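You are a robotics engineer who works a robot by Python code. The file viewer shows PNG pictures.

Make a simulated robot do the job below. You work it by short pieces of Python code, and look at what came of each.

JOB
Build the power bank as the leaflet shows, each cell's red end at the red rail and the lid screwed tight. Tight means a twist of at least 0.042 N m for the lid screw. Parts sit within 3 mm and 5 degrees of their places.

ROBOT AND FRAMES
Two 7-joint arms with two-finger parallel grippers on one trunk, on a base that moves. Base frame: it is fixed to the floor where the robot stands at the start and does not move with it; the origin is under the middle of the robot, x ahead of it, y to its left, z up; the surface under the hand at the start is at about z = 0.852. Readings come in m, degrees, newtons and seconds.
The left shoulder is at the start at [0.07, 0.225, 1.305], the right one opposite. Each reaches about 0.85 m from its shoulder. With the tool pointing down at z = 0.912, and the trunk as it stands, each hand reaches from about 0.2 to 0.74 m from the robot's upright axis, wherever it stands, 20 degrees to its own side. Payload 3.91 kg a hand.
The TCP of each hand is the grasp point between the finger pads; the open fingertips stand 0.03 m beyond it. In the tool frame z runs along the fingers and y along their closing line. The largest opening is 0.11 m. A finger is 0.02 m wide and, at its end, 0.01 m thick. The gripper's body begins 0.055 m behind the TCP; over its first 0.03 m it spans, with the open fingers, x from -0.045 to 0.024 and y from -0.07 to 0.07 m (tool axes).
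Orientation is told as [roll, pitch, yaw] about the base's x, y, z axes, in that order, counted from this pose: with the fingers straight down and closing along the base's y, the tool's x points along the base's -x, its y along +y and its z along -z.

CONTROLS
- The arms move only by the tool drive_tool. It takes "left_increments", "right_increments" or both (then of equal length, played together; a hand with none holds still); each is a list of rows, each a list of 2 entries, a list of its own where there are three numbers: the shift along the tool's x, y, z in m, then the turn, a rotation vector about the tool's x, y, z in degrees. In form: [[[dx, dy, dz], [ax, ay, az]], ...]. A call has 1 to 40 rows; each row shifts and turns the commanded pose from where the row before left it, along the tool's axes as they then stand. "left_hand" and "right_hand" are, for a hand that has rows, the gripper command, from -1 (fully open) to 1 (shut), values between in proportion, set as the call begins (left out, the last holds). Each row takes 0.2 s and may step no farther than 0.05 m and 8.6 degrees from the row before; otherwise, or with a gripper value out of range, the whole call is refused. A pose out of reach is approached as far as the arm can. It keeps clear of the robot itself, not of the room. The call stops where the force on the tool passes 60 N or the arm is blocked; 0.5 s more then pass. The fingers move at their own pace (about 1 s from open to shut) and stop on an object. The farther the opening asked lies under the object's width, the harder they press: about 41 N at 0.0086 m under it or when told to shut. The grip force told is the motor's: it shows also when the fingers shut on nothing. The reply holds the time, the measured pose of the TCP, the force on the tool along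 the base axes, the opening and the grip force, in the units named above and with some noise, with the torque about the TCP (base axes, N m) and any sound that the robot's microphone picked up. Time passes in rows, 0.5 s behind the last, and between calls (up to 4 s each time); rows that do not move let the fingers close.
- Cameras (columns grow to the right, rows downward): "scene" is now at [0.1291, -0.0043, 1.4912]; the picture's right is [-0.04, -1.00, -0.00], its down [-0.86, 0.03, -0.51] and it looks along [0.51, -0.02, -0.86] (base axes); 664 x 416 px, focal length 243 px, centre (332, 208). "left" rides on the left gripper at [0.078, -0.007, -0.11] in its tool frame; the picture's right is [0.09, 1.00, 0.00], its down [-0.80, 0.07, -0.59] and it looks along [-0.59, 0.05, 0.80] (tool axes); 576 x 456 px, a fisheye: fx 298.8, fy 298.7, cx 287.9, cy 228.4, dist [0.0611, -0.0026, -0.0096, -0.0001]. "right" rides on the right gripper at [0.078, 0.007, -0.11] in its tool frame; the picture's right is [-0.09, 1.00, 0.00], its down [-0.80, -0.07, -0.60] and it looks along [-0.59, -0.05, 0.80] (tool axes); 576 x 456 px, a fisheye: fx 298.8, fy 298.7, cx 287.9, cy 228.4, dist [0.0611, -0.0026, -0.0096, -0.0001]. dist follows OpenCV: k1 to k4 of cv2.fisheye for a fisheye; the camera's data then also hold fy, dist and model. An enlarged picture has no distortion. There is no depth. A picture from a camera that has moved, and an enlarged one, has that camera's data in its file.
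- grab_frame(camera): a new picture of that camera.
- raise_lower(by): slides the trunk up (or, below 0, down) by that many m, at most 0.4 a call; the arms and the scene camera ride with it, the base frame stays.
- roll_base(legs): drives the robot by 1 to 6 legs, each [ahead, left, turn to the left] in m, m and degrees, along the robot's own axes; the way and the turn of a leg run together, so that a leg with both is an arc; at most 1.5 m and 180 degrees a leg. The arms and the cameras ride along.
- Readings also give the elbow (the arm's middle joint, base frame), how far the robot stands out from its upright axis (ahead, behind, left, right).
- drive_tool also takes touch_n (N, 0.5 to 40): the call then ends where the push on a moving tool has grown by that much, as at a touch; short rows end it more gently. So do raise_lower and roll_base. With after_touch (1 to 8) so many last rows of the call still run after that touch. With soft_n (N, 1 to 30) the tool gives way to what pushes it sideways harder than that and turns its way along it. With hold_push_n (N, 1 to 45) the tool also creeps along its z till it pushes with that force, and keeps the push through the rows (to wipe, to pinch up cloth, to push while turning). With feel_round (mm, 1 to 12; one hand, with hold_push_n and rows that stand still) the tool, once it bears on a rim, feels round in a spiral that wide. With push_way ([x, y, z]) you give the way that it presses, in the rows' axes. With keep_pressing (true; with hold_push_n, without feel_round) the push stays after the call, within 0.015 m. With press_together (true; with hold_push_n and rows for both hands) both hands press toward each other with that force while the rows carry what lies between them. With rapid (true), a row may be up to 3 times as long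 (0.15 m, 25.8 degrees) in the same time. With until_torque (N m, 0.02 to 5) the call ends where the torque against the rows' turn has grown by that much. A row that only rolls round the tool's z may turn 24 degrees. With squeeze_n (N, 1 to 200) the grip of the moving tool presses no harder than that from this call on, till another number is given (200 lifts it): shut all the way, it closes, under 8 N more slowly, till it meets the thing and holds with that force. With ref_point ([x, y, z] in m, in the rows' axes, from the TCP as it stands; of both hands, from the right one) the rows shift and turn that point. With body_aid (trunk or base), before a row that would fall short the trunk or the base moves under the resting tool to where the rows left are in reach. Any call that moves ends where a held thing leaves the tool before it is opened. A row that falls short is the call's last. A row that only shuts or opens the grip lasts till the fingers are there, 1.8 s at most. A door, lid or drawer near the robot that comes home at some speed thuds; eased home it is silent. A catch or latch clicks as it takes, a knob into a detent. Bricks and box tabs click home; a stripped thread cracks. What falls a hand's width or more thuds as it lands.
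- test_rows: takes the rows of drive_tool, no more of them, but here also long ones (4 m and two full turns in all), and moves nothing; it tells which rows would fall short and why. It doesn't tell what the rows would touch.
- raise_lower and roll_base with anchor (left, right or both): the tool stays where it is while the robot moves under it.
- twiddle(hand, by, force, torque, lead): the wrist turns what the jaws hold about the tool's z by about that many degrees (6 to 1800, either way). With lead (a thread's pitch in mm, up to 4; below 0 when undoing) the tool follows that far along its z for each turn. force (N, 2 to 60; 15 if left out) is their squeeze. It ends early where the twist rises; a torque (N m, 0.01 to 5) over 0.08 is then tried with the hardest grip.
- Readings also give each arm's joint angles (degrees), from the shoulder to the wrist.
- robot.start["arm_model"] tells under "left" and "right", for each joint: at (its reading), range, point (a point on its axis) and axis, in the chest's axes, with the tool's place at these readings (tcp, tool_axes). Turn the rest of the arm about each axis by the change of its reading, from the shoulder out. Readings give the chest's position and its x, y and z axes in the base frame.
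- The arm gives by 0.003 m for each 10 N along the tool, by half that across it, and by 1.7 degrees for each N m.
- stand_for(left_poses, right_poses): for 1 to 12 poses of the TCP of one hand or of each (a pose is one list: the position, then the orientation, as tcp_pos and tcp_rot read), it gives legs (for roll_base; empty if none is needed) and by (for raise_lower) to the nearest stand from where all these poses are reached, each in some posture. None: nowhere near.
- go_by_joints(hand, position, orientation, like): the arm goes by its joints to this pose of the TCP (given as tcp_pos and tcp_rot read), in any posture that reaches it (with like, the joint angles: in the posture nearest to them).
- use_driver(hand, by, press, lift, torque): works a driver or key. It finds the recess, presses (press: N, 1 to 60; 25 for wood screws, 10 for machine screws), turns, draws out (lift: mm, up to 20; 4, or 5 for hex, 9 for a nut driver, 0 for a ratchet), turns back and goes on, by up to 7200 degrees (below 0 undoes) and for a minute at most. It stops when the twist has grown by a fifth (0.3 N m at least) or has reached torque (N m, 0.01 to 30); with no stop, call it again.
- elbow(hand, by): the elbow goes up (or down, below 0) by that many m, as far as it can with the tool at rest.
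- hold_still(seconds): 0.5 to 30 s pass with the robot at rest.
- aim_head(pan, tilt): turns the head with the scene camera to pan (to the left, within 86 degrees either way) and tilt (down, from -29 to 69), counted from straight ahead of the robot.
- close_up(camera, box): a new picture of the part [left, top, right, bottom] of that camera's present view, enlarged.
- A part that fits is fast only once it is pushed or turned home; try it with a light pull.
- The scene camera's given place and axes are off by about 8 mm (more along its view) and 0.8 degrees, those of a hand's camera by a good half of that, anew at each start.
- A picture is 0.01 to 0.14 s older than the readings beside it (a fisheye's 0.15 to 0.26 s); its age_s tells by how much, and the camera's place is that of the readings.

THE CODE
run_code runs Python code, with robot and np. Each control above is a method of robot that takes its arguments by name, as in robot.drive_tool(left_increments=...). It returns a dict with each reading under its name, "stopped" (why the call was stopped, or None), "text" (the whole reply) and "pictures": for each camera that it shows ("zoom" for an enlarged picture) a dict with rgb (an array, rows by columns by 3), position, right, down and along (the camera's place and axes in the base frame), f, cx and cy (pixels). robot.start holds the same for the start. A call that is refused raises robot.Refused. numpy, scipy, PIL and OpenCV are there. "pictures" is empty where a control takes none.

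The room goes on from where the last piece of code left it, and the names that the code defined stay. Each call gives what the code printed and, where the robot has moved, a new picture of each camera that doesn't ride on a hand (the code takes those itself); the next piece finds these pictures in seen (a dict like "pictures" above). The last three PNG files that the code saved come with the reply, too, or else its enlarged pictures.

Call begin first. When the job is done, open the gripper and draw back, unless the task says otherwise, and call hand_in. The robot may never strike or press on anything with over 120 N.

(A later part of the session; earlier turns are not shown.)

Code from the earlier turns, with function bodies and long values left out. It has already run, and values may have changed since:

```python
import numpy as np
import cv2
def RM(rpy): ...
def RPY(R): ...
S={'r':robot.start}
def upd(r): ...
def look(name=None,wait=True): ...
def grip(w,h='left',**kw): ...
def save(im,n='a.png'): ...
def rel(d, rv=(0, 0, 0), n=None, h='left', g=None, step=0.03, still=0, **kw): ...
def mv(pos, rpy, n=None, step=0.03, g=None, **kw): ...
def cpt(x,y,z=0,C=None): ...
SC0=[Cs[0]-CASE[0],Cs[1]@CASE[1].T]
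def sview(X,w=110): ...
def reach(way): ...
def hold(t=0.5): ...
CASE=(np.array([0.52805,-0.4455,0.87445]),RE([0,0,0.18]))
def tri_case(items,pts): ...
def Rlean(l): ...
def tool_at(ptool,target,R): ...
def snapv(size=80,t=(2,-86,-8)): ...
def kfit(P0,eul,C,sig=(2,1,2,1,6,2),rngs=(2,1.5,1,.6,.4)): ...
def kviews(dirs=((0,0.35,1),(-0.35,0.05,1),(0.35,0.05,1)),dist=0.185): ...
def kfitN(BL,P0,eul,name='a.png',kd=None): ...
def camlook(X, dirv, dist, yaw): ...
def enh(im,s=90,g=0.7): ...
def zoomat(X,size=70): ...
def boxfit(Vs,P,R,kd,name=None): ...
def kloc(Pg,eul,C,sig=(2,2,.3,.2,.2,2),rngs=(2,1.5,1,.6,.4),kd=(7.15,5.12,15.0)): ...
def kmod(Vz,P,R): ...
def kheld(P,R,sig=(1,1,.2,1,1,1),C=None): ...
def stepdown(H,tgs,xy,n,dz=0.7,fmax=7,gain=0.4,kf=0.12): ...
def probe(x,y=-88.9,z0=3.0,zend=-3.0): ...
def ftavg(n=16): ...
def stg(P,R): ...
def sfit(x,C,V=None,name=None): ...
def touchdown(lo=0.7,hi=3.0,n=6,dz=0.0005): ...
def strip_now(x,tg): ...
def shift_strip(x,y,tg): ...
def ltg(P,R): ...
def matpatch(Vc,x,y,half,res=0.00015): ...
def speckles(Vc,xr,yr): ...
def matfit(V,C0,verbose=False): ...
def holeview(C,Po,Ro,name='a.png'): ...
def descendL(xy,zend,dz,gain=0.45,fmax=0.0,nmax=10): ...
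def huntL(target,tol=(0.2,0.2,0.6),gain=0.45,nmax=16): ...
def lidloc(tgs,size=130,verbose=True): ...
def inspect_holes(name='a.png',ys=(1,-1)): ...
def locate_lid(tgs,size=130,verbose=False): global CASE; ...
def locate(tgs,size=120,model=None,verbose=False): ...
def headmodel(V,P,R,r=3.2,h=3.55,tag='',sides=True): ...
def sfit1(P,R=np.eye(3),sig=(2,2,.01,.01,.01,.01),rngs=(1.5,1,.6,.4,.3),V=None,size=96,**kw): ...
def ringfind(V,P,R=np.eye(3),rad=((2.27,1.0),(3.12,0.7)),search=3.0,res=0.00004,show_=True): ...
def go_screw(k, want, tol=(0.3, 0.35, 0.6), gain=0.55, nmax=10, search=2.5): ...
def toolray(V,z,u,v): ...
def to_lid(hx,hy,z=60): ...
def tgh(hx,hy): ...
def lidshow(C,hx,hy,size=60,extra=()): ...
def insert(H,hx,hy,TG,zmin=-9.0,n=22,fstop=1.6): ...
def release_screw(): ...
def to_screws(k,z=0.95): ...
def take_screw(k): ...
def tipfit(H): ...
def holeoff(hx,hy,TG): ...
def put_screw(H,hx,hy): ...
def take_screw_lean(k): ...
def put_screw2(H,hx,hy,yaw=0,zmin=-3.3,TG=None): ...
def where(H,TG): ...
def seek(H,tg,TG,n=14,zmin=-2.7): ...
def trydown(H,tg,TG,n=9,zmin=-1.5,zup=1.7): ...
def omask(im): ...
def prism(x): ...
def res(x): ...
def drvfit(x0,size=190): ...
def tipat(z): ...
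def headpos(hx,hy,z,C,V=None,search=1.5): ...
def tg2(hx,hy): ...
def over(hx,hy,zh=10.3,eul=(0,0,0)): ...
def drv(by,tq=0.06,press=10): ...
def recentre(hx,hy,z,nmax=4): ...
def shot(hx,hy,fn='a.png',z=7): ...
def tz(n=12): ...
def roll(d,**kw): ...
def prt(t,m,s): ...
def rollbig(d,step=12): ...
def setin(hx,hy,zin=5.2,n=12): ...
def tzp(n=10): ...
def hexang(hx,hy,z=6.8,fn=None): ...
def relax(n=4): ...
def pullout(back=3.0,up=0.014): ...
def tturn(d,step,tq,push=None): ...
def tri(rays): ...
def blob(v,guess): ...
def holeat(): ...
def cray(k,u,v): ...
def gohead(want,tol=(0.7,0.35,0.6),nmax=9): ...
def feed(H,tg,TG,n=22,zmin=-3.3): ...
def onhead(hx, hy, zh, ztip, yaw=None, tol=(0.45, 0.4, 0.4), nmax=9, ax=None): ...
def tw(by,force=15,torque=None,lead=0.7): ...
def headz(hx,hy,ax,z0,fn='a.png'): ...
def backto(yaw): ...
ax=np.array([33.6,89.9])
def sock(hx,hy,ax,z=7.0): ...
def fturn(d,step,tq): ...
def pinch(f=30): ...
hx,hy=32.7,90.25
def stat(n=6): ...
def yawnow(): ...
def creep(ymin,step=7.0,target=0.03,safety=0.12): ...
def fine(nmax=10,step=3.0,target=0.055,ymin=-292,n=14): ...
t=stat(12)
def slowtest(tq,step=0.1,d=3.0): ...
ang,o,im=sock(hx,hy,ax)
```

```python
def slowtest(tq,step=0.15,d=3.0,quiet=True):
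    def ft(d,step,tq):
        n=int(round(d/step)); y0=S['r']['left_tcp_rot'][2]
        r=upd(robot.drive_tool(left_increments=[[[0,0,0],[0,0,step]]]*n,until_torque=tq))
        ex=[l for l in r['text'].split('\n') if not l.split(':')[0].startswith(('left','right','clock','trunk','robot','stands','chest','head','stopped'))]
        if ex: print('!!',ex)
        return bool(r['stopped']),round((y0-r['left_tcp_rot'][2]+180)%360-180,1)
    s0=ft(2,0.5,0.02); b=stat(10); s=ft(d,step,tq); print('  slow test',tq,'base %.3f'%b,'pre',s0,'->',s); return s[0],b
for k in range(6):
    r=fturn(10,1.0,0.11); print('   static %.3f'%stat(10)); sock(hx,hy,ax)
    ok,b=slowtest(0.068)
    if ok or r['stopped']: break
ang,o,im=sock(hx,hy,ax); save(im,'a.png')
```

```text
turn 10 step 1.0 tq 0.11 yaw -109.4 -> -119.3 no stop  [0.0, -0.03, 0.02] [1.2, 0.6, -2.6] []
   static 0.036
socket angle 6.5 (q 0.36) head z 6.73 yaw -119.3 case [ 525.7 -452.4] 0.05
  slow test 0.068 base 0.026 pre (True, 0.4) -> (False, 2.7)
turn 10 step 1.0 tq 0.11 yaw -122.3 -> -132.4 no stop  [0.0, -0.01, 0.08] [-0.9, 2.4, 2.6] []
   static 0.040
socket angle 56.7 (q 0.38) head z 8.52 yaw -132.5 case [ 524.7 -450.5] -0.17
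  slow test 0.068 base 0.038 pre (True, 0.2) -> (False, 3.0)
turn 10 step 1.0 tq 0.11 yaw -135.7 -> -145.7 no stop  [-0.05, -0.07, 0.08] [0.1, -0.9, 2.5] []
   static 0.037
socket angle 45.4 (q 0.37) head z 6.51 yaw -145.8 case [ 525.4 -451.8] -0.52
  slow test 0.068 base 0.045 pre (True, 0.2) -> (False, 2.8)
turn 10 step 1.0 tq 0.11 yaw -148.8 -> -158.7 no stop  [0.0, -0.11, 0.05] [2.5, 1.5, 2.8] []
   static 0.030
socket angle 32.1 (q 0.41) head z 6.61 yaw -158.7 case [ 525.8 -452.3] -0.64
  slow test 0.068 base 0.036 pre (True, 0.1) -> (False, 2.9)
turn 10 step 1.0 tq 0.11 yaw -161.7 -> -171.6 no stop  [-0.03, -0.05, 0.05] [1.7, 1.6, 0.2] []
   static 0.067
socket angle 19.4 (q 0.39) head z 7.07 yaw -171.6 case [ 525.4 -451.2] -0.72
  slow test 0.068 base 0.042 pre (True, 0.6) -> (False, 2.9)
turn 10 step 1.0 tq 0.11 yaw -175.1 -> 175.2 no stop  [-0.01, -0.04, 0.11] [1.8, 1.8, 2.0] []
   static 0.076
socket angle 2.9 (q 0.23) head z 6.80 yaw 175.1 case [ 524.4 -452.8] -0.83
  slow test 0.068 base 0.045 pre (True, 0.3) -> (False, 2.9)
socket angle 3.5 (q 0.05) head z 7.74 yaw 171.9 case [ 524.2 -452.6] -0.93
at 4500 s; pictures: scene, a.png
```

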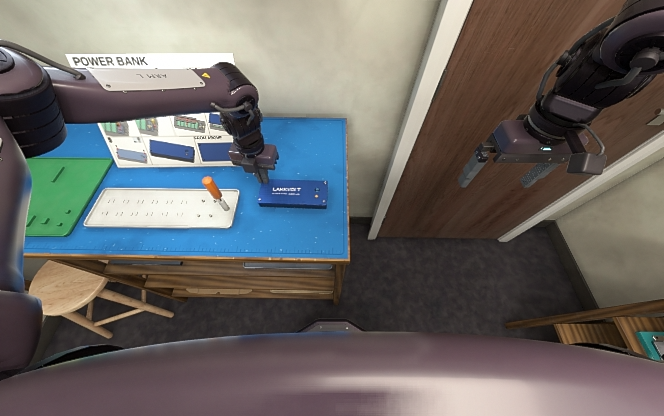

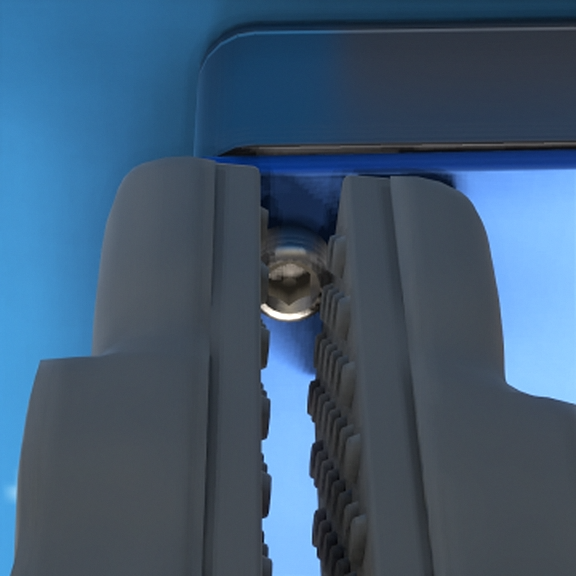

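```python
RESULT={'FL':0.076}
grip(0.012); hold(0.5); sock(hx,hy,ax); rel([0,0,0.022],n=5); backto(-100)
def extra(r): return [l for l in r['text'].split('\n') if not l.split(':')[0].startswith(('left','right','clock','trunk','robot','stands','chest','head','stopped'))]
def goto_screw(hx,hy,yaw):
    p=look(wait=False); X=cpt(hx,hy,26)+[0,0,0.03]; mv([X[0],X[1],max(X[2],p['P'][2])],CASE[1]@RM([0,0,yaw]),step=0.02); mv(cpt(hx,hy,14)+[0,0,0.03],CASE[1]@RM([0,0,yaw]),step=0.008); hold(0.6)
def tighten(hx,hy,ax,y0,y1,strokes=4,target=0.052,fast=True):
    tot=0
    for k in range(strokes):
        backto(y0); onhead(hx,hy,7.0,3.75,ax=ax,tol=(0.65,0.55,0.4),nmax=6); sock(hx,hy,ax); pinch(200); log=[]; t=0; hist=[]
        while yawnow()-8>y1:
            step=min(24 if (fast and max(hist[-2:]+[0])<0.018) else 10,yawnow()-y1); n=int(np.ceil(step/2.0)); ya=yawnow()
            r=upd(robot.drive_tool(left_increments=[[[0,0,0],[0,0,step/n]]]*n,until_torque=0.10)); tot+=ya-yawnow(); ex=extra(r)
            t=stat(6)
            if t>0.035 or r['stopped']: t=(t*6+stat(14)*14)/20
            hist.append(t); log.append((round(tot),round(t,3))+(('S',) if r['stopped'] else ())+tuple(ex))
            if t>0.025: fast=False
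            if t>target or ex or sum(len(l)>2 for l in log[-3:])>=2: print(log); sock(hx,hy,ax); return t
        print(log); sock(hx,hy,ax); grip(0.012); hold(0.5)
    return None
hx,hy=-32.7,-90.25; ax=np.array([-33.55,-89.9]); goto_screw(hx,hy,-90)
t=tighten(hx,hy,ax,-90,-265,strokes=3); print(t); ang,o,im=sock(hx,hy,ax); save(im,'a.png')
```

```text
socket angle 59.8 (q 0.28) head z 6.46 yaw 171.9 case [ 523.2 -452.4] -0.79
0 [-32.24 -91.97  15.65] tilt [ 0.3 -0.1] [0.04 0.07 0.15]
1 [-32.28 -90.49   4.38] tilt [ 0.3 -0. ] [-0.11  0.02 -0.03]
2 [-33.3  -89.95   4.39] tilt [ 0.3 -0.1] [ 0.37 -0.04  0.09]
3 [-33.4  -89.93   4.31] tilt [ 0.3 -0.1] [-0.27 -0.35 -0.04]
4 [-34.14 -89.94   3.8 ] tilt [ 0.3 -0. ] [ 0.06 -0.13  0.2 ]
5 [-32.99 -89.85   4.21] tilt [ 0.3 -0. ] [-0.19 -0.08 -0.29]
6 [-33.75 -89.9    4.4 ] tilt [ 0.3 -0. ] [-0.27  0.15 -0.3 ]
socket angle 29.2 (q 0.37) head z 7.52 yaw -90.3 case [ 524.5 -451.7] -0.76
pinch 0.0049 40.9 [-0.57, -0.26, 2.07]
[(24, -0.008), (48, 0.008), (72, -0.02), (96, -0.007), (120, 0.008), (144, -0.003), (167, -0.018)]
socket angle 43.3 (q 0.26) head z 7.57 yaw 101.7 case [ 523.7 -451.2] -0.75
0 [-34.12 -88.97   3.63] tilt [0.1 0.2] [-0.18 -0.13 -0.18]
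1 [-32.9  -89.97   3.99] tilt [0.2 0.2] [ 0.3  -0.03  0.16]
2 [-32.88 -89.91   3.92] tilt [0.2 0.2] [-0.17  0.34 -0.18]
3 [-33.76 -89.95   3.01] tilt [0.2 0.2] [-0.09  0.23 -0.12]
4 [-32.67 -89.8    3.49] tilt [0.1 0.1] [-0.32  0.21  0.11]
5 [-33.47 -89.79   4.77] tilt [0.1 0.2] [ 0.22  0.01 -0.26]
6 [-33.29 -89.96   3.75] tilt [0.1 0.2] [-0.12 -0.09  0.31]
socket angle 40.1 (q 0.19) head z 7.28 yaw -90.2 case [ 524.  -451.8] -0.82
pinch 0.0053 40.9 [-0.47, 0.06, -0.06]
[(191, -0.013), (215, -0.008), (239, 0.003), (263, 0.012), (287, -0.005), (311, 0.008), (335, -0.01)]
socket angle 46.7 (q 0.22) head z 7.42 yaw 102.3 case [ 523.2 -451.1] -0.91
0 [-34.32 -90.15   4.26] tilt [0.4 0.1] [0.   0.1  0.11]
1 [-33.11 -90.01   3.54] tilt [-0.   0.1] [-0.1   0.32 -0.32]
socket angle 47.8 (q 0.24) head z 6.84 yaw -90.1 case [ 525.2 -452.2] -0.85
pinch 0.0055 40.7 [-0.68, 0.08, -0.05]
[(359, 0.01), (383, 0.002), (407, 0.012), (431, 0.012), (455, 0.018), (465, 0.025), (475, 0.022), (485, -0.015), (495, -0.013), (505, -0.008)]
socket angle 31.5 (q 0.22) head z 7.02 yaw 99.9 case [ 524.2 -453.2] -0.73
None
socket angle 31.6 (q 0.19) head z 6.80 yaw 99.9 case [ 524.3 -453.1] -0.73
at 4684 s; pictures: scene, a.png
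```

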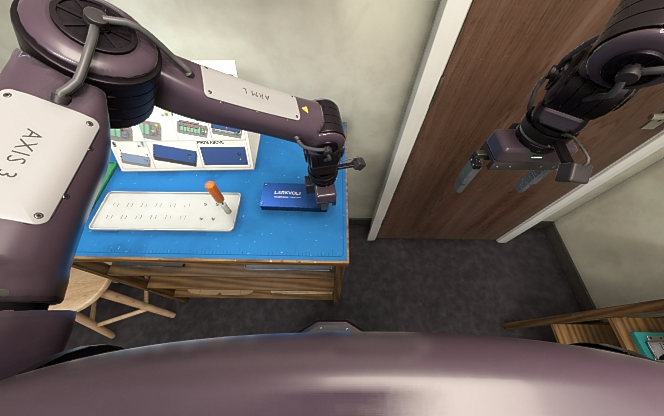

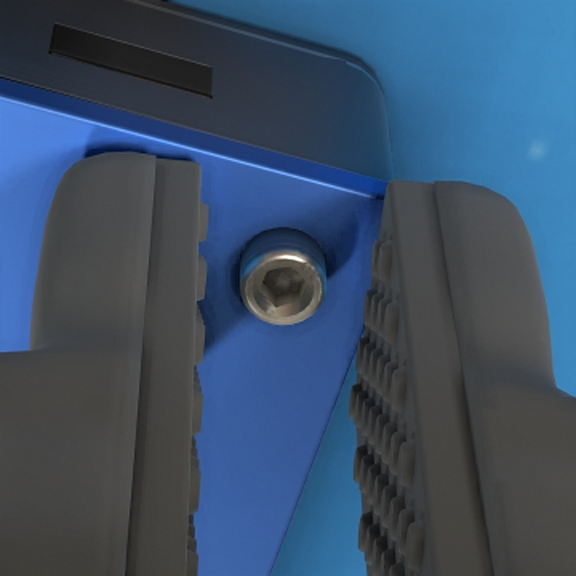

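```python
ang,o_a,im=sock(hx,hy,ax); backto(-90); onhead(hx,hy,7.0,3.75,ax=ax,tol=(0.65,0.55,0.4),nmax=6); ang,o_b,im=sock(hx,hy,ax)
save(np.hstack([cv2.resize(o,(600,600)) for o in (o_a,o_b)]),'a.png'); save(im,'b.png')
```

```text
socket angle 31.7 (q 0.19) head z 6.80 yaw 99.9 case [ 524.3 -453. ] -0.74
0 [-34.39 -88.08   3.33] tilt [-0.2 -0.2] [-0.27 -0.4   0.09]
1 [-34.25 -89.08   3.68] tilt [-0.2 -0.2] [-0.34  0.63  0.48]
2 [-32.99 -90.16   2.66] tilt [-0.2 -0.1] [0.02 0.04 0.03]
3 [-32.97 -90.04   2.71] tilt [-0.2 -0.1] [-0.13 -0.38 -0.28]
4 [-33.43 -89.98   4.72] tilt [-0.3 -0.1] [ 0.05 -0.05  0.05]
5 [-33.47 -90.24   4.52] tilt [-0.3 -0.1] [ 0.32 -0.29  0.  ]
6 [-33.4  -90.11   3.92] tilt [-0.3 -0.1] [ 0.34 -0.03  0.22]
socket angle 28.6 (q 0.38) head z 6.74 yaw -90.1 case [ 524.7 -452.7] -0.8
at 4697 s; pictures: scene, a.png, b.png
```

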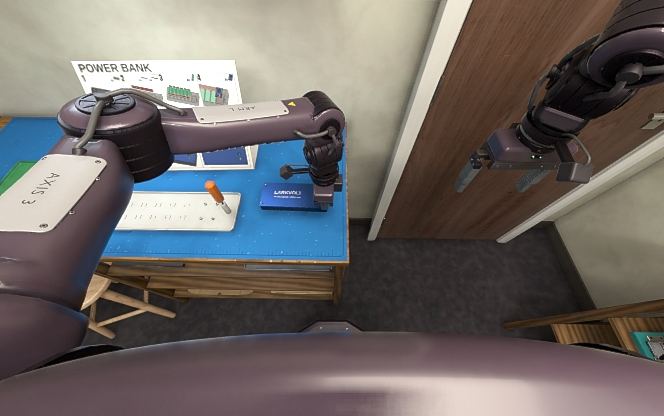

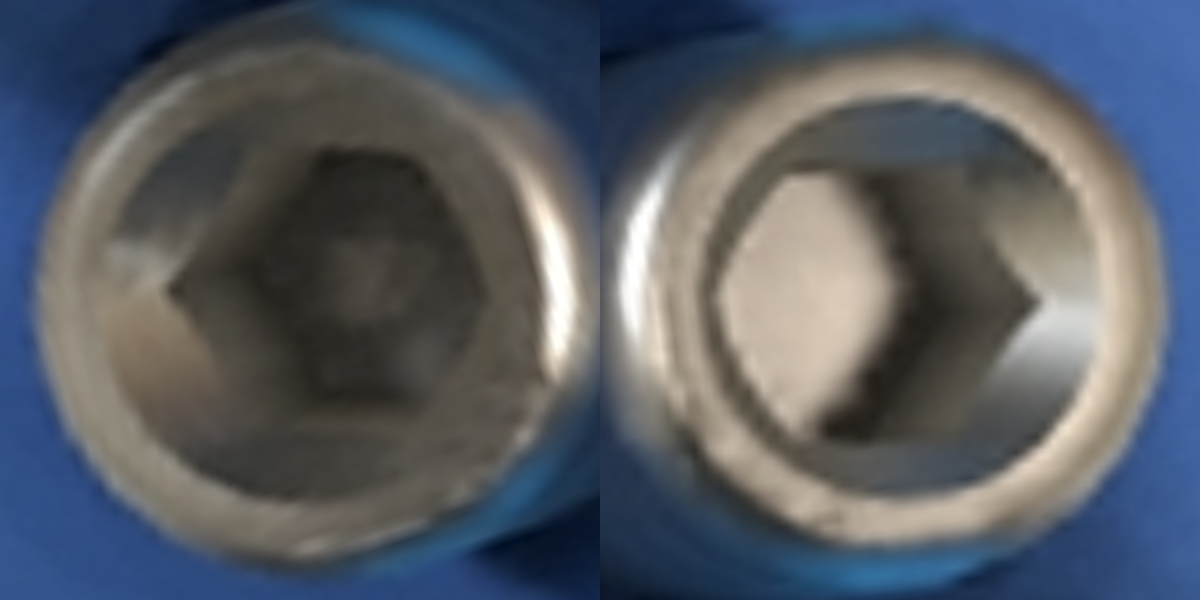

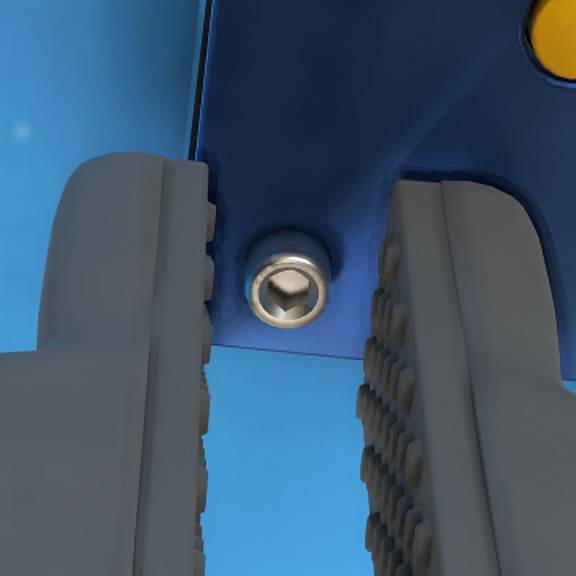

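```python
import io,contextlib
def qsock(hx,hy,ax):
    with contextlib.redirect_stdout(io.StringIO()) as f: ang,o,im=sock(hx,hy,ax)
    return ang,f.getvalue().split('(q ')[1][:4],im
def finish(hx,hy,ax,y1,step=8,target=0.052,nmax=20):
    a0,q,im=qsock(hx,hy,ax); y0=yawnow(); prev=a0; tot=0
    for i in range(nmax):
        if yawnow()-step<y1: print('range end'); return None
        n=int(np.ceil(step/1.0)); r=upd(robot.drive_tool(left_increments=[[[0,0,0],[0,0,step/n]]]*n,until_torque=0.10)); ex=extra(r)
        t=stat(10)
        if t>0.042: t=(t*10+stat(14)*14)/24
        a,q,im=qsock(hx,hy,ax); tot+=((prev-a)+22)%60-22; prev=a
        print('fingers %.0f screw %.0f q %s Tz %.3f'%(y0-yawnow(),tot,q,t),'STOP' if r['stopped'] else '',ex,S['r']['left_opening'],S['r']['left_mean force'])
        if t>target or ex: return t
        if y0-yawnow()-tot>17: print('slipping'); return None
pinch(200); t=finish(hx,hy,ax,-255); print(t); ang,o,im=sock(hx,hy,ax); save(im,'a.png')
```

```text
pinch 0.0048 40.9 [-0.06, 1.36, 0.19]
fingers 8 screw 3 q 0.34 Tz 0.040  [] 0.0048 [-1.32, -0.64, 2.22]
fingers 16 screw 9 q 0.28 Tz 0.027  [] 0.0048 [1.03, -2.13, 1.69]
fingers 24 screw 17 q 0.41 Tz 0.040  [] 0.0048 [-0.01, 1.78, 1.99]
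fingers 32 screw 22 q 0.27 Tz 0.045  [] 0.0047 [-0.27, 0.07, 2.36]
fingers 40 screw 29 q 0.33 Tz 0.045  [] 0.0047 [-1.12, -0.39, 1.99]
fingers 48 screw 40 q 0.35 Tz 0.043  [] 0.0048 [-0.61, 0.08, 2.32]
fingers 56 screw 47 q 0.35 Tz 0.049  [] 0.0048 [-0.6, 0.06, 2.17]
fingers 64 screw 50 q 0.34 Tz 0.054  [] 0.0047 [-0.22, 1.46, 0.07]
0.054166666666666675
socket angle 37.1 (q 0.31) head z 7.01 yaw -153.8 case [ 524.5 -454.3] -1.33
at 4821 s; pictures: scene, a.png
```

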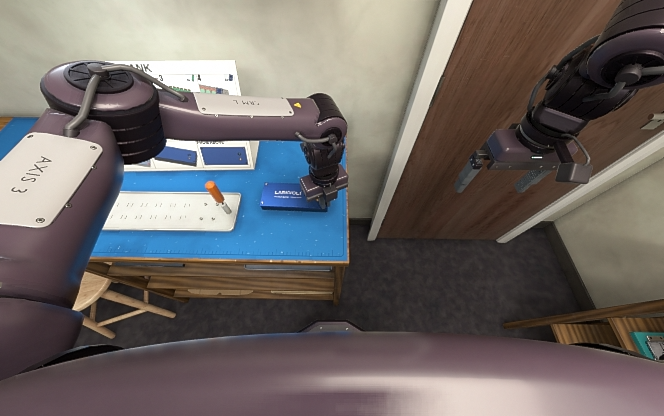

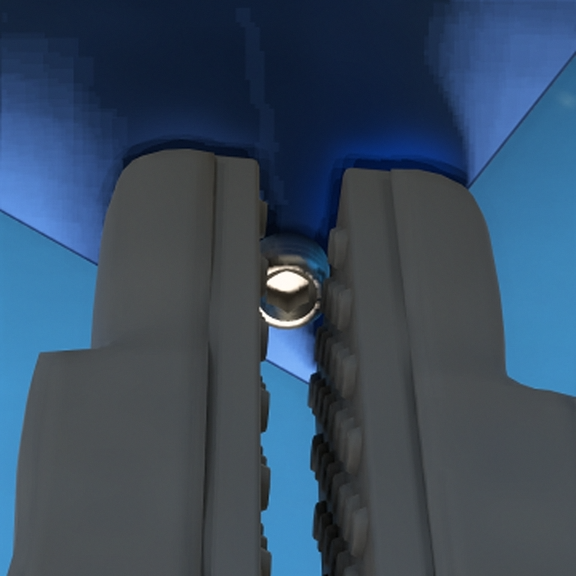

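```python
t=finish(hx,hy,ax,-255,target=0.060,nmax=5); print(t); RESULT['NR']=t
grip(0.012); hold(0.5); sock(hx,hy,ax); rel([0,0,0.022],n=5); backto(-90)
hx,hy=32.7,-90.25; ax=np.array([32.05,-90.37]); goto_screw(hx,hy,-90)
t=tighten(hx,hy,ax,-90,-265,strokes=2,target=0.035); print(t); ang,o,im=sock(hx,hy,ax); save(im,'a.png')
```

```text
fingers 8 screw 6 q 0.38 Tz 0.050  [] 0.0047 [-0.26, 0.07, -0.28]
fingers 16 screw 11 q 0.23 Tz 0.050  [] 0.0048 [-0.97, -0.27, 1.93]
fingers 24 screw 18 q 0.25 Tz 0.052  [] 0.0052 [0.12, -0.26, 2.46]
fingers 32 screw 18 q 0.24 Tz 0.032  [] 0.0049 [1.35, -1.71, 2.36]
fingers 40 screw 24 q 0.22 Tz 0.022  [] 0.005 [0.01, -0.03, 2.29]
None
socket angle 11.1 (q 0.40) head z 6.24 yaw 166.0 case [ 524.6 -453.6] -1.75
0 [ 34.85 -88.42  16.15] tilt [0.1 0. ] [-0.23 -0.34  0.04]
1 [ 32.66 -89.42   4.34] tilt [ 0.1 -0. ] [-0.02 -0.03 -0.01]
2 [ 32.23 -89.47   4.8 ] tilt [ 0.1 -0. ] [-0.3   0.19  0.17]
3 [ 32.78 -90.65   3.91] tilt [ 0.1 -0. ] [ 0.11  0.02 -0.02]
4 [ 31.86 -90.84   4.1 ] tilt [0.1 0. ] [ 0.18  0.09 -0.21]
socket angle 0.3 (q 0.31) head z 7.64 yaw -91.5 case [ 524.7 -453.1] -1.79
pinch 0.0054 41.2 [-0.24, 0.68, 0.04]
[(24, 0.002), (48, -0.012), (72, 0.007), (96, 0.008), (120, -0.002), (144, -0.012), (168, 0.033)]
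socket angle 44.1 (q 0.19) head z 6.50 yaw 100.8 case [ 523.7 -453.6] -2.22
0 [ 31.1  -88.46   3.04] tilt [-0.   0.1] [-0.18  1.11  2.68]
1 [ 31.11 -89.07   4.09] tilt [0.  0.2] [0.03 0.15 0.  ]
2 [ 31.56 -90.5    3.08] tilt [-0.   0.2] [ 0.04  0.15 -0.17]
3 [ 31.6  -90.41   3.09] tilt [-0.   0.2] [-0.29 -0.06  0.09]
4 [ 32.11 -90.49   4.3 ] tilt [0.1 0.2] [ 0.03 -0.13  0.17]
5 [ 32.07 -90.51   4.27] tilt [0.1 0.2] [-0.04 -0.23  0.65]
6 [ 32.1  -90.45   4.27] tilt [0.1 0.2] [-0.03  0.17 -0.24]
socket angle 47.0 (q 0.24) head z 7.37 yaw -90.0 case [ 524.7 -455.1] -2.26
pinch 0.0051 41.3 [-0.62, -0.66, 0.3]
[(178, 0.03), (188, 0.022), (198, 0.022), (208, 0.032), (218, 0.033), (227, 0.032), (237, 0.036)]
socket angle 38.8 (q 0.37) head z 6.70 yaw -159.9 case [ 524.7 -454.5] -2.24
0.036
socket angle 38.9 (q 0.37) head z 6.76 yaw -159.9 case [ 524.7 -454.4] -2.23
at 5005 s; pictures: scene, a.png
```

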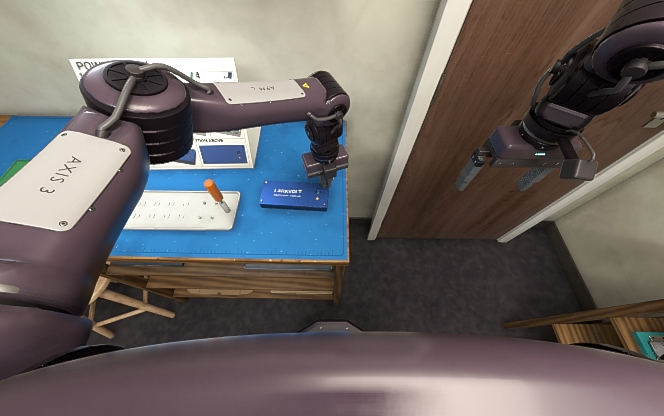

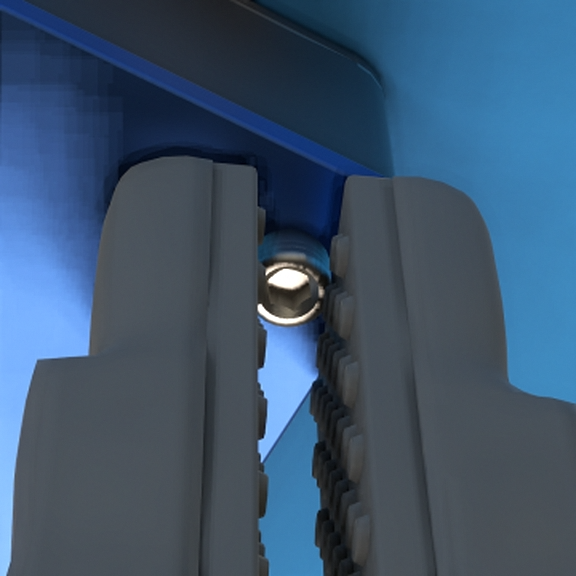

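```python
t=finish(hx,hy,ax,-275,target=0.056); print(t); RESULT['FR']=t; ang,o,im=sock(hx,hy,ax); save(im,'a.png')
```

```text
fingers 8 screw 6 q 0.24 Tz 0.031  [] 0.0051 [-0.3, 0.96, 2.66]
fingers 16 screw 14 q 0.24 Tz 0.039  [] 0.0051 [-0.92, -0.08, 2.27]
fingers 24 screw 17 q 0.35 Tz 0.025  [] 0.0052 [-0.99, 1.1, 2.47]
fingers 32 screw 19 q 0.22 Tz 0.025  [] 0.0052 [-0.39, 0.65, 2.95]
fingers 40 screw 21 q 0.22 Tz 0.002  [] 0.0052 [-0.77, 0.16, -0.08]
slipping
None
socket angle 17.3 (q 0.21) head z 6.85 yaw 159.9 case [ 524.5 -454.6] -2.05
at 5051 s; pictures: scene, a.png
```

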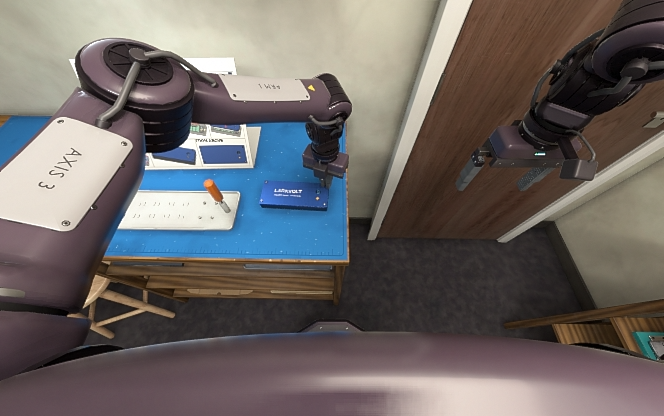

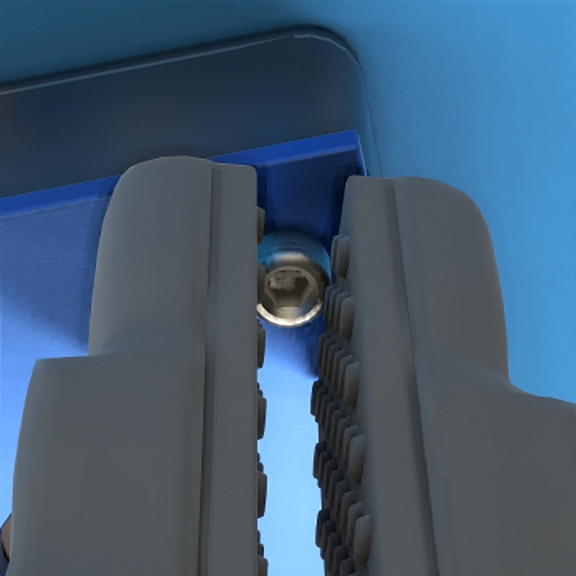

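```python
def regrip(hx,hy,ax,ynear,ztip=3.6):
    grip(0.012); hold(0.5); backto(ynear); onhead(hx,hy,7.0,4.2,ax=ax,tol=(1.0,1.0,0.8),nmax=2)
    ang,o,im=sock(hx,hy,ax); cy=RPY(CASE[1])[2]%360-180; y=ang+cy; y=y+60*np.round((ynear-y)/60); d=yawnow()-y
    if abs(d)>1: rollbig(d,6); hold(0.5)
    onhead(hx,hy,7.0,ztip,ax=ax,tol=(0.5,0.55,0.35),nmax=9); ang,o,im=sock(hx,hy,ax); print('rel',((ang+cy-yawnow()+30)%60-30).round(1)); pinch(200)
regrip(hx,hy,ax,-100); t=finish(hx,hy,ax,-275,target=0.056); print(t); RESULT['FR']=t; ang,o,im=sock(hx,hy,ax); save(im,'a.png')
```

```text
0 [ 31.86 -90.7    4.2 ] tilt [0. 0.] [-0.32  0.08 -0.22]
socket angle 21.9 (q 0.38) head z 7.21 yaw -100.3 case [ 525.8 -454.6] -2.13
0 [ 31.92 -90.6    4.25] tilt [0.  0.1] [ 0.3  -0.3   0.04]
1 [ 31.32 -90.84   4.43] tilt [0.  0.1] [-0.02  0.45 -0.44]
2 [ 31.85 -90.83   3.55] tilt [-0.   0.1] [-0.28 -0.1  -0.27]
socket angle 21.5 (q 0.32) head z 7.28 yaw -100.3 case [ 525.7 -453.9] -2.16
rel -0.3
pinch 0.0049 41.1 [0.83, -0.23, 0.14]
fingers 8 screw 4 q 0.35 Tz 0.027  [] 0.0049 [-0.43, 0.53, 2.48]
fingers 16 screw 8 q 0.34 Tz 0.022  [] 0.0049 [0.94, -2.14, -0.43]
fingers 24 screw 11 q 0.37 Tz 0.035  [] 0.0054 [-0.97, 0.16, 0.29]
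fingers 32 screw 17 q 0.27 Tz 0.019  [] 0.0057 [0.73, 0.18, 0.09]
fingers 40 screw 19 q 0.28 Tz 0.033  [] 0.0051 [0.39, 0.15, 0.0]
slipping
None
socket angle 4.2 (q 0.30) head z 7.01 yaw -139.7 case [ 524.2 -453.5] -2.51
at 5107 s; pictures: scene, a.png
```

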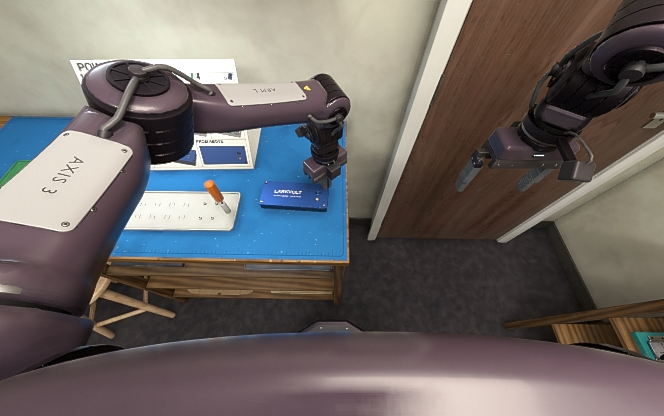

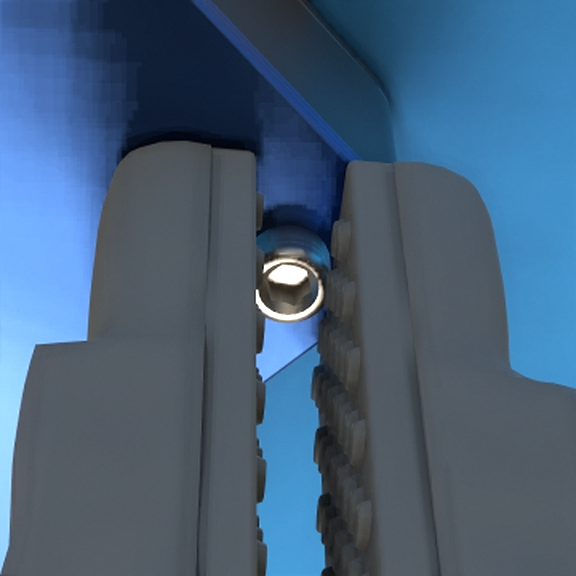

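```python
def ladder(levels,step=0.2,d=5.0):
    out=[]
    for tq in levels:
        b=stat(12); a0,q,im=qsock(hx,hy,ax); y0=yawnow()
        r=upd(robot.drive_tool(left_increments=[[[0,0,0],[0,0,step]]]*int(round(d/step)),until_torque=max(0.02,round(tq-b,3)))); ex=extra(r)
        t=stat(8); a1,q,im=qsock(hx,hy,ax)
        print('level %.3f (base %.3f):'%(max(tq,b+0.02),b),'TRIP' if r['stopped'] else 'no trip','fingers %.1f screw %.1f'%(y0-yawnow(),(a0-a1+30)%60-30),'rest %.3f'%t,S['r']['left_opening'],ex)
        out.append(bool(r['stopped']))
        if not r['stopped']: break
    return out
regrip(hx,hy,ax,-100,ztip=3.5); ladder([0.04,0.05,0.06,0.07,0.08]); ang,o,im=sock(hx,hy,ax); save(im,'a.png')
```

```text
0 [ 33.05 -90.88   3.46] tilt [0. 0.] [ 0.06  0.02 -0.22]
1 [ 32.41 -89.98   4.62] tilt [-0.  0.] [-0.15 -0.02 -0.22]
socket angle 7.0 (q 0.24) head z 7.34 yaw -100.2 case [ 524.2 -453.6] -2.6
0 [ 32.86 -89.67   3.26] tilt [0.2 0.3] [0.4  0.21 0.45]
1 [ 32.36 -90.83   3.39] tilt [0.2 0.3] [ 0.11 -0.12 -0.13]
socket angle 6.3 (q 0.37) head z 7.28 yaw -115.4 case [ 524.7 -453.6] -2.56
rel -0.7
pinch 0.0051 41.0 [-0.72, 0.81, -0.17]
level 0.040 (base -0.005): TRIP fingers 1.1 screw 0.1 rest 0.001 0.0051 []
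level 0.050 (base -0.003): TRIP fingers 2.1 screw -0.8 rest 0.018 0.0051 []
level 0.060 (base 0.010): TRIP fingers 2.2 screw 2.7 rest 0.017 0.0051 []
level 0.070 (base 0.012): TRIP fingers 4.2 screw 0.5 rest 0.058 0.0046 []
level 0.080 (base 0.053): TRIP fingers 0.3 screw 1.7 rest 0.050 0.0046 []
socket angle 2.7 (q 0.36) head z 7.00 yaw -125.3 case [ 525.6 -455. ] -2.05
at 5199 s; pictures: scene, a.png
```

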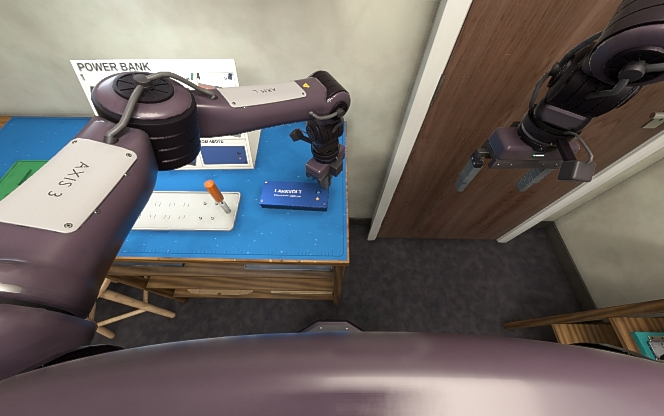

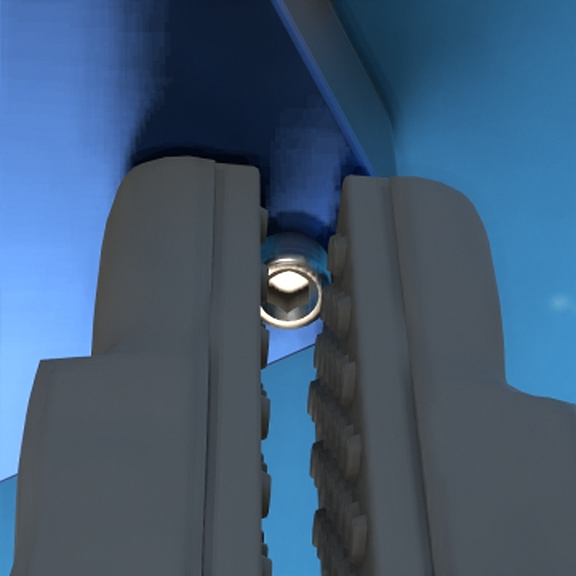

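```python
def tipz(hx,hy):
    V,C=locate(tg2(hx,hy),120); p=V[0]; cs=np.array([[sx*0.01,sy*0.012,0.03] for sx in (-1,1) for sy in (-1,1)]+[[0,0,0.03]])
    a=((p['P']+cs@p['Rt'].T-C[0])@C[1])*1000; print('fingertips',a[-1].round(2),'lowest corner %.2f'%a[:,2].min(),S['r']['left_mean force'])
tipz(hx,hy); t=finish(hx,hy,ax,-275,step=6,target=0.062,nmax=3); tipz(hx,hy); print(t); RESULT['FR']=t
Vs=sview(cpt(hx,hy,5)+SC0[0],60); save(Vs[0]['rgb'],'a.png')
```

```text
fingertips [ 32.19 -90.67   4.04] lowest corner 3.90 [-1.02, 0.22, 0.06]
fingers 6 screw 6 q 0.32 Tz 0.055  [] 0.0046 [-0.53, 0.21, 0.05]
fingers 12 screw 11 q 0.32 Tz 0.042  [] 0.0046 [-0.93, 0.42, -0.13]
fingers 18 screw 14 q 0.34 Tz 0.054  [] 0.0046 [0.31, 0.06, -0.7]
fingertips [ 32.21 -90.68   4.28] lowest corner 4.20 [0.34, -0.21, -0.27]
None
at 5247 s; pictures: scene, a.png
```

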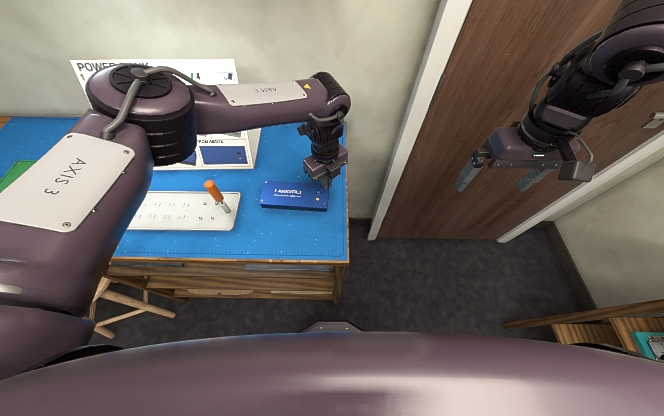

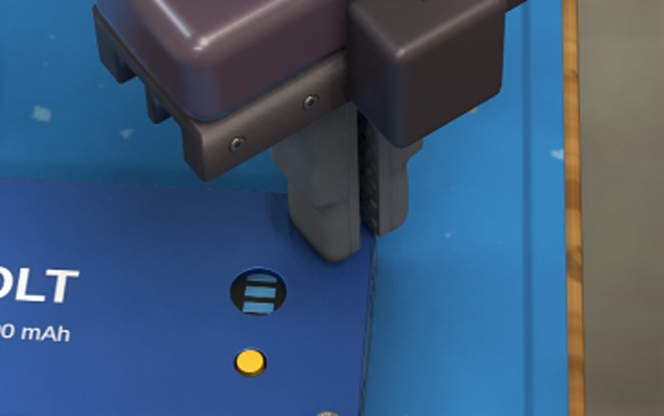

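```python
t=finish(hx,hy,ax,-275,step=7,target=0.060,nmax=3); tipz(hx,hy)
grip(0.012); hold(0.5); sock(hx,hy,ax); rel([0,0,0.022],n=5); backto(-100)
hx,hy=-32.7,-90.25; ax=np.array([-33.55,-89.9]); goto_screw(hx,hy,-100)
onhead(hx,hy,7.0,4.6,ax=ax,tol=(1.0,1.0,0.8),nmax=3); regrip(hx,hy,ax,-100,ztip=3.9); ladder([0.05,0.06,0.07,0.08]); tipz(hx,hy); ang,o,im=sock(hx,hy,ax); save(im,'a.png')
```

```text
fingers 7 screw 6 q 0.32 Tz 0.046  [] 0.0047 [0.03, -1.94, 0.13]
fingers 14 screw 15 q 0.43 Tz 0.073  [] 0.0048 [-1.53, 0.81, 0.2]
fingertips [ 32.48 -90.5    4.21] lowest corner 4.13 [-1.79, 0.82, -0.1]
socket angle 31.6 (q 0.33) head z 6.78 yaw -157.2 case [ 526.  -454.4] -2.73
0 [-32.81 -92.29  13.47] tilt [ 0.1 -0.5] [-0.31  0.11 -0.04]
1 [-33.45 -90.98   5.91] tilt [-0. -0.] [0.19 0.12 0.36]
2 [-33.18 -90.97   5.26] tilt [ 0.  -0.1] [0.23 0.04 0.16]
0 [-32.95 -91.18   5.24] tilt [-0.1 -0.1] [-0.04  0.2   0.18]
1 [-32.96 -91.24   5.19] tilt [-0.1 -0.1] [ 0.04 -0.34 -0.03]
2 [-33.99 -91.12   4.67] tilt [-0.1 -0.2] [ 0.06  0.52 -0.43]
socket angle 13.2 (q 0.28) head z 7.01 yaw -100.0 case [ 527.1 -453.9] -2.82
0 [-33.79 -90.56   4.19] tilt [0.3 0.1] [-0.14 -0.39  0.11]
1 [-33.78 -89.31   4.64] tilt [0.3 0.1] [-0.17  0.02 -0.01]
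2 [-33.8  -89.43   4.63] tilt [0.3 0.1] [0.3  0.56 0.46]
3 [-33.7  -89.45   3.92] tilt [0.2 0.1] [-0.17 -0.3  -0.1 ]
socket angle 15.0 (q 0.34) head z 6.81 yaw -109.2 case [ 526.6 -454.5] -2.83
rel 1.5
pinch 0.0047 41.4 [1.87, 0.18, 1.8]
level 0.050 (base -0.008): TRIP fingers 3.3 screw 3.4 rest 0.011 0.0047 []
level 0.060 (base 0.027): TRIP fingers 0.3 screw 0.1 rest 0.033 0.0047 []
level 0.070 (base 0.020): TRIP fingers 1.7 screw 0.8 rest 0.038 0.0047 []
level 0.080 (base 0.045): TRIP fingers 3.6 screw 0.3 rest 0.046 0.0048 []
fingertips [-33.19 -89.74   4.33] lowest corner 4.30 [-0.43, 0.03, -0.25]
socket angle 9.7 (q 0.39) head z 6.90 yaw -118.2 case [ 527.2 -454.7] -2.84
at 5370 s; pictures: scene, a.png
```

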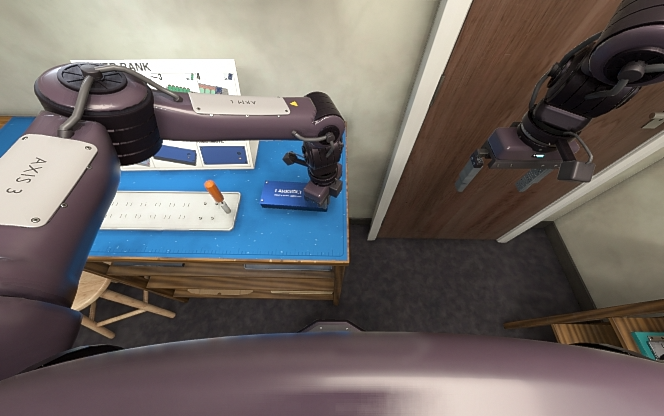

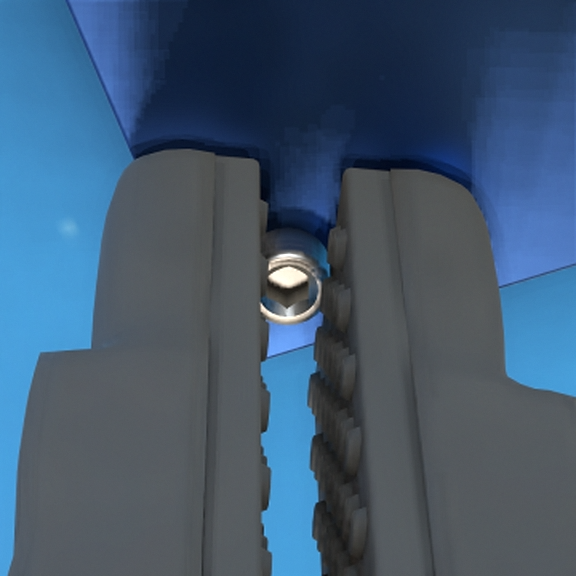

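```python
t=finish(hx,hy,ax,-275,step=7,target=0.057,nmax=4); tipz(hx,hy); RESULT['NR']=t
grip(0.012); hold(0.5); sock(hx,hy,ax); rel([0,0,0.03],n=5); backto(-180)
X=cpt(0,-20,45)+[0,0,0.03]; mv(X,CASE[1]@RM([0,0,-200]),step=0.02); backto(-255); hold(0.5)
hx,hy=-32.7,90.25; X=cpt(hx,hy,0); print('hole',X,'to driver',np.linalg.norm(X[:2]-[0.477,-0.2655]),np.degrees(np.arctan2(-0.2655-X[1],0.477-X[0])))
R=CASE[1]@RM([0,0,-255]); print(reach([(cpt(hx,hy-25,30)+[0,0,0.03],R),(cpt(hx,hy,4)+[0,0,0.03],R),(cpt(hx,hy,4)+[0,0,0.03],CASE[1]@RM([0,0,-295]))]))
mv(cpt(hx,hy-30,25)+[0,0,0.03],R,step=0.015); hold(0.6); print(S['r']['left_joint angles']); p=look(); save(p['rgb'],'a.png')
Vs=sview(np.array([0.49,-0.32,0.96])+SC0[0],130); save(Vs[0]['rgb'],'b.png')
```

```text
fingers 7 screw 4 q 0.37 Tz 0.037  [] 0.0048 [-0.14, 0.3, 0.03]
fingers 14 screw 8 q 0.34 Tz 0.067  [] 0.0049 [-0.32, 0.15, 0.33]
fingertips [-33.06 -89.85   4.56] lowest corner 4.47 [-0.24, -0.23, -0.24]
socket angle 60.0 (q 0.36) head z 7.02 yaw -132.1 case [ 527.5 -454.9] -2.78
hole [ 0.4988 -0.3631  0.8741] to driver 0.10003996752954672 102.60393780784044
every row is in reach
[100.8, 29.9, -127.5, 91.8, -57.4, 8.3, -107.8]
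at 5409 s; pictures: scene, a.png, b.png
```

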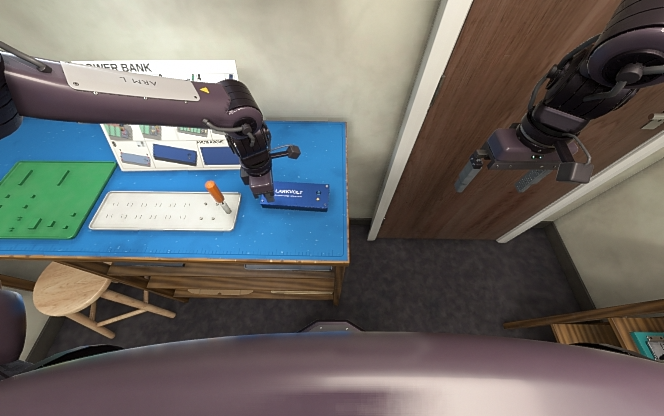

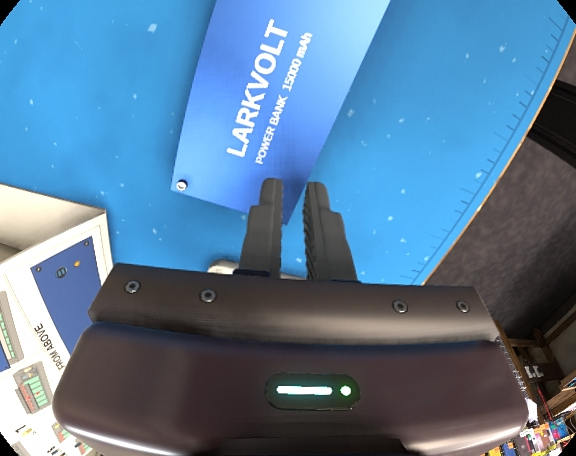

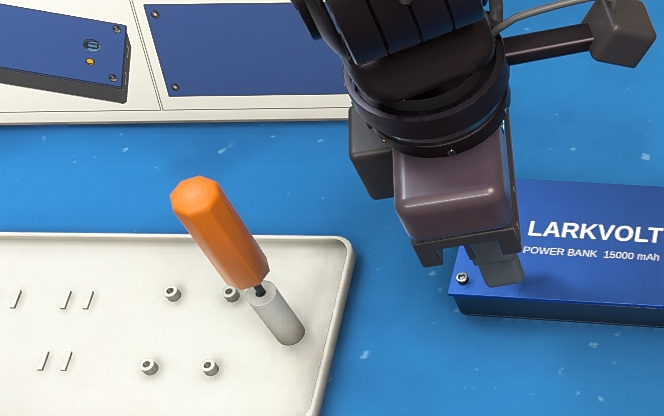

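```python
ax=np.array([-32.1,90.2]); mv(cpt(hx,hy,16)+[0,0,0.03],CASE[1]@RM([0,0,-240]),step=0.01); hold(0.6)
onhead(hx,hy,7.0,5.0,ax=ax,tol=(1.0,1.0,0.8),nmax=4); regrip(hx,hy,ax,-225,ztip=3.9); ladder([0.04,0.05,0.06,0.07,0.08]); tipz(hx,hy); ang,o,im=sock(hx,hy,ax); save(im,'a.png')
```

```text
0 [-32.31  91.21  16.74] tilt [0.2 0.1] [-0.19  0.04  0.17]
1 [-31.7   89.87   4.53] tilt [0.2 0.2] [ 0.09 -0.05 -0.08]
0 [-32.51  90.14   5.96] tilt [0.1 0.1] [-0.02  0.16 -0.47]
1 [-32.42  89.63   5.35] tilt [0.1 0.1] [-0.04  0.35 -0.37]
2 [-33.18  89.9    3.49] tilt [0.  0.1] [ 0.44 -0.26  0.02]
socket angle 49.5 (q 0.25) head z 7.13 yaw 134.9 case [ 527.8 -455.7] -2.98
0 [-33.49  89.79   3.27] tilt [0.1 0.1] [0.15 0.44 0.91]
1 [-32.76  90.09   3.32] tilt [0.1 0. ] [-0.49 -0.29  2.03]
2 [-31.65  89.77   3.58] tilt [0.2 0.2] [0.04 0.16 0.06]
3 [-32.18  89.43   3.85] tilt [0.2 0. ] [-0.2  -0.06 -0.02]
4 [-32.11  89.48   3.87] tilt [0.2 0. ] [-0.13  0.3  -0.03]
5 [-31.97  89.02   4.17] tilt [0.1 0.1] [ 0.04 -0.07  0.06]
6 [-31.98  90.64   4.53] tilt [0.1 0.1] [ 0.09  0.02 -0.19]
7 [-31.72  89.62   4.15] tilt [0.2 0.1] [0.15 0.04 0.44]
8 [-31.78  89.71   4.12] tilt [0.2 0.1] [-0.44  0.02  0.53]
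9 [-31.75  89.7    4.09] tilt [0.2 0.2] [ 0.16 -0.41 -0.2 ]
socket angle 54.2 (q 0.21) head z 5.48 yaw 107.0 case [ 527.1 -455.4] -2.92
rel 4.3
pinch 0.0052 41.1 [0.63, 0.63, 0.03]
level 0.051 (base 0.031): TRIP fingers 0.3 screw -0.8 rest 0.015 0.0052 []
level 0.050 (base 0.017): TRIP fingers 0.4 screw 0.7 rest 0.019 0.0052 []
level 0.060 (base 0.023): TRIP fingers 3.8 screw 5.2 rest 0.014 0.0052 []
level 0.070 (base 0.012): no trip fingers 4.6 screw 5.1 rest 0.005 0.0052 []
fingertips [-31.81  90.02   3.83] lowest corner 3.77 [-0.22, -1.35, 0.21]
socket angle 44.7 (q 0.25) head z 7.37 yaw 98.1 case [ 526.9 -456.1] -2.84
at 5497 s; pictures: scene, a.png
```

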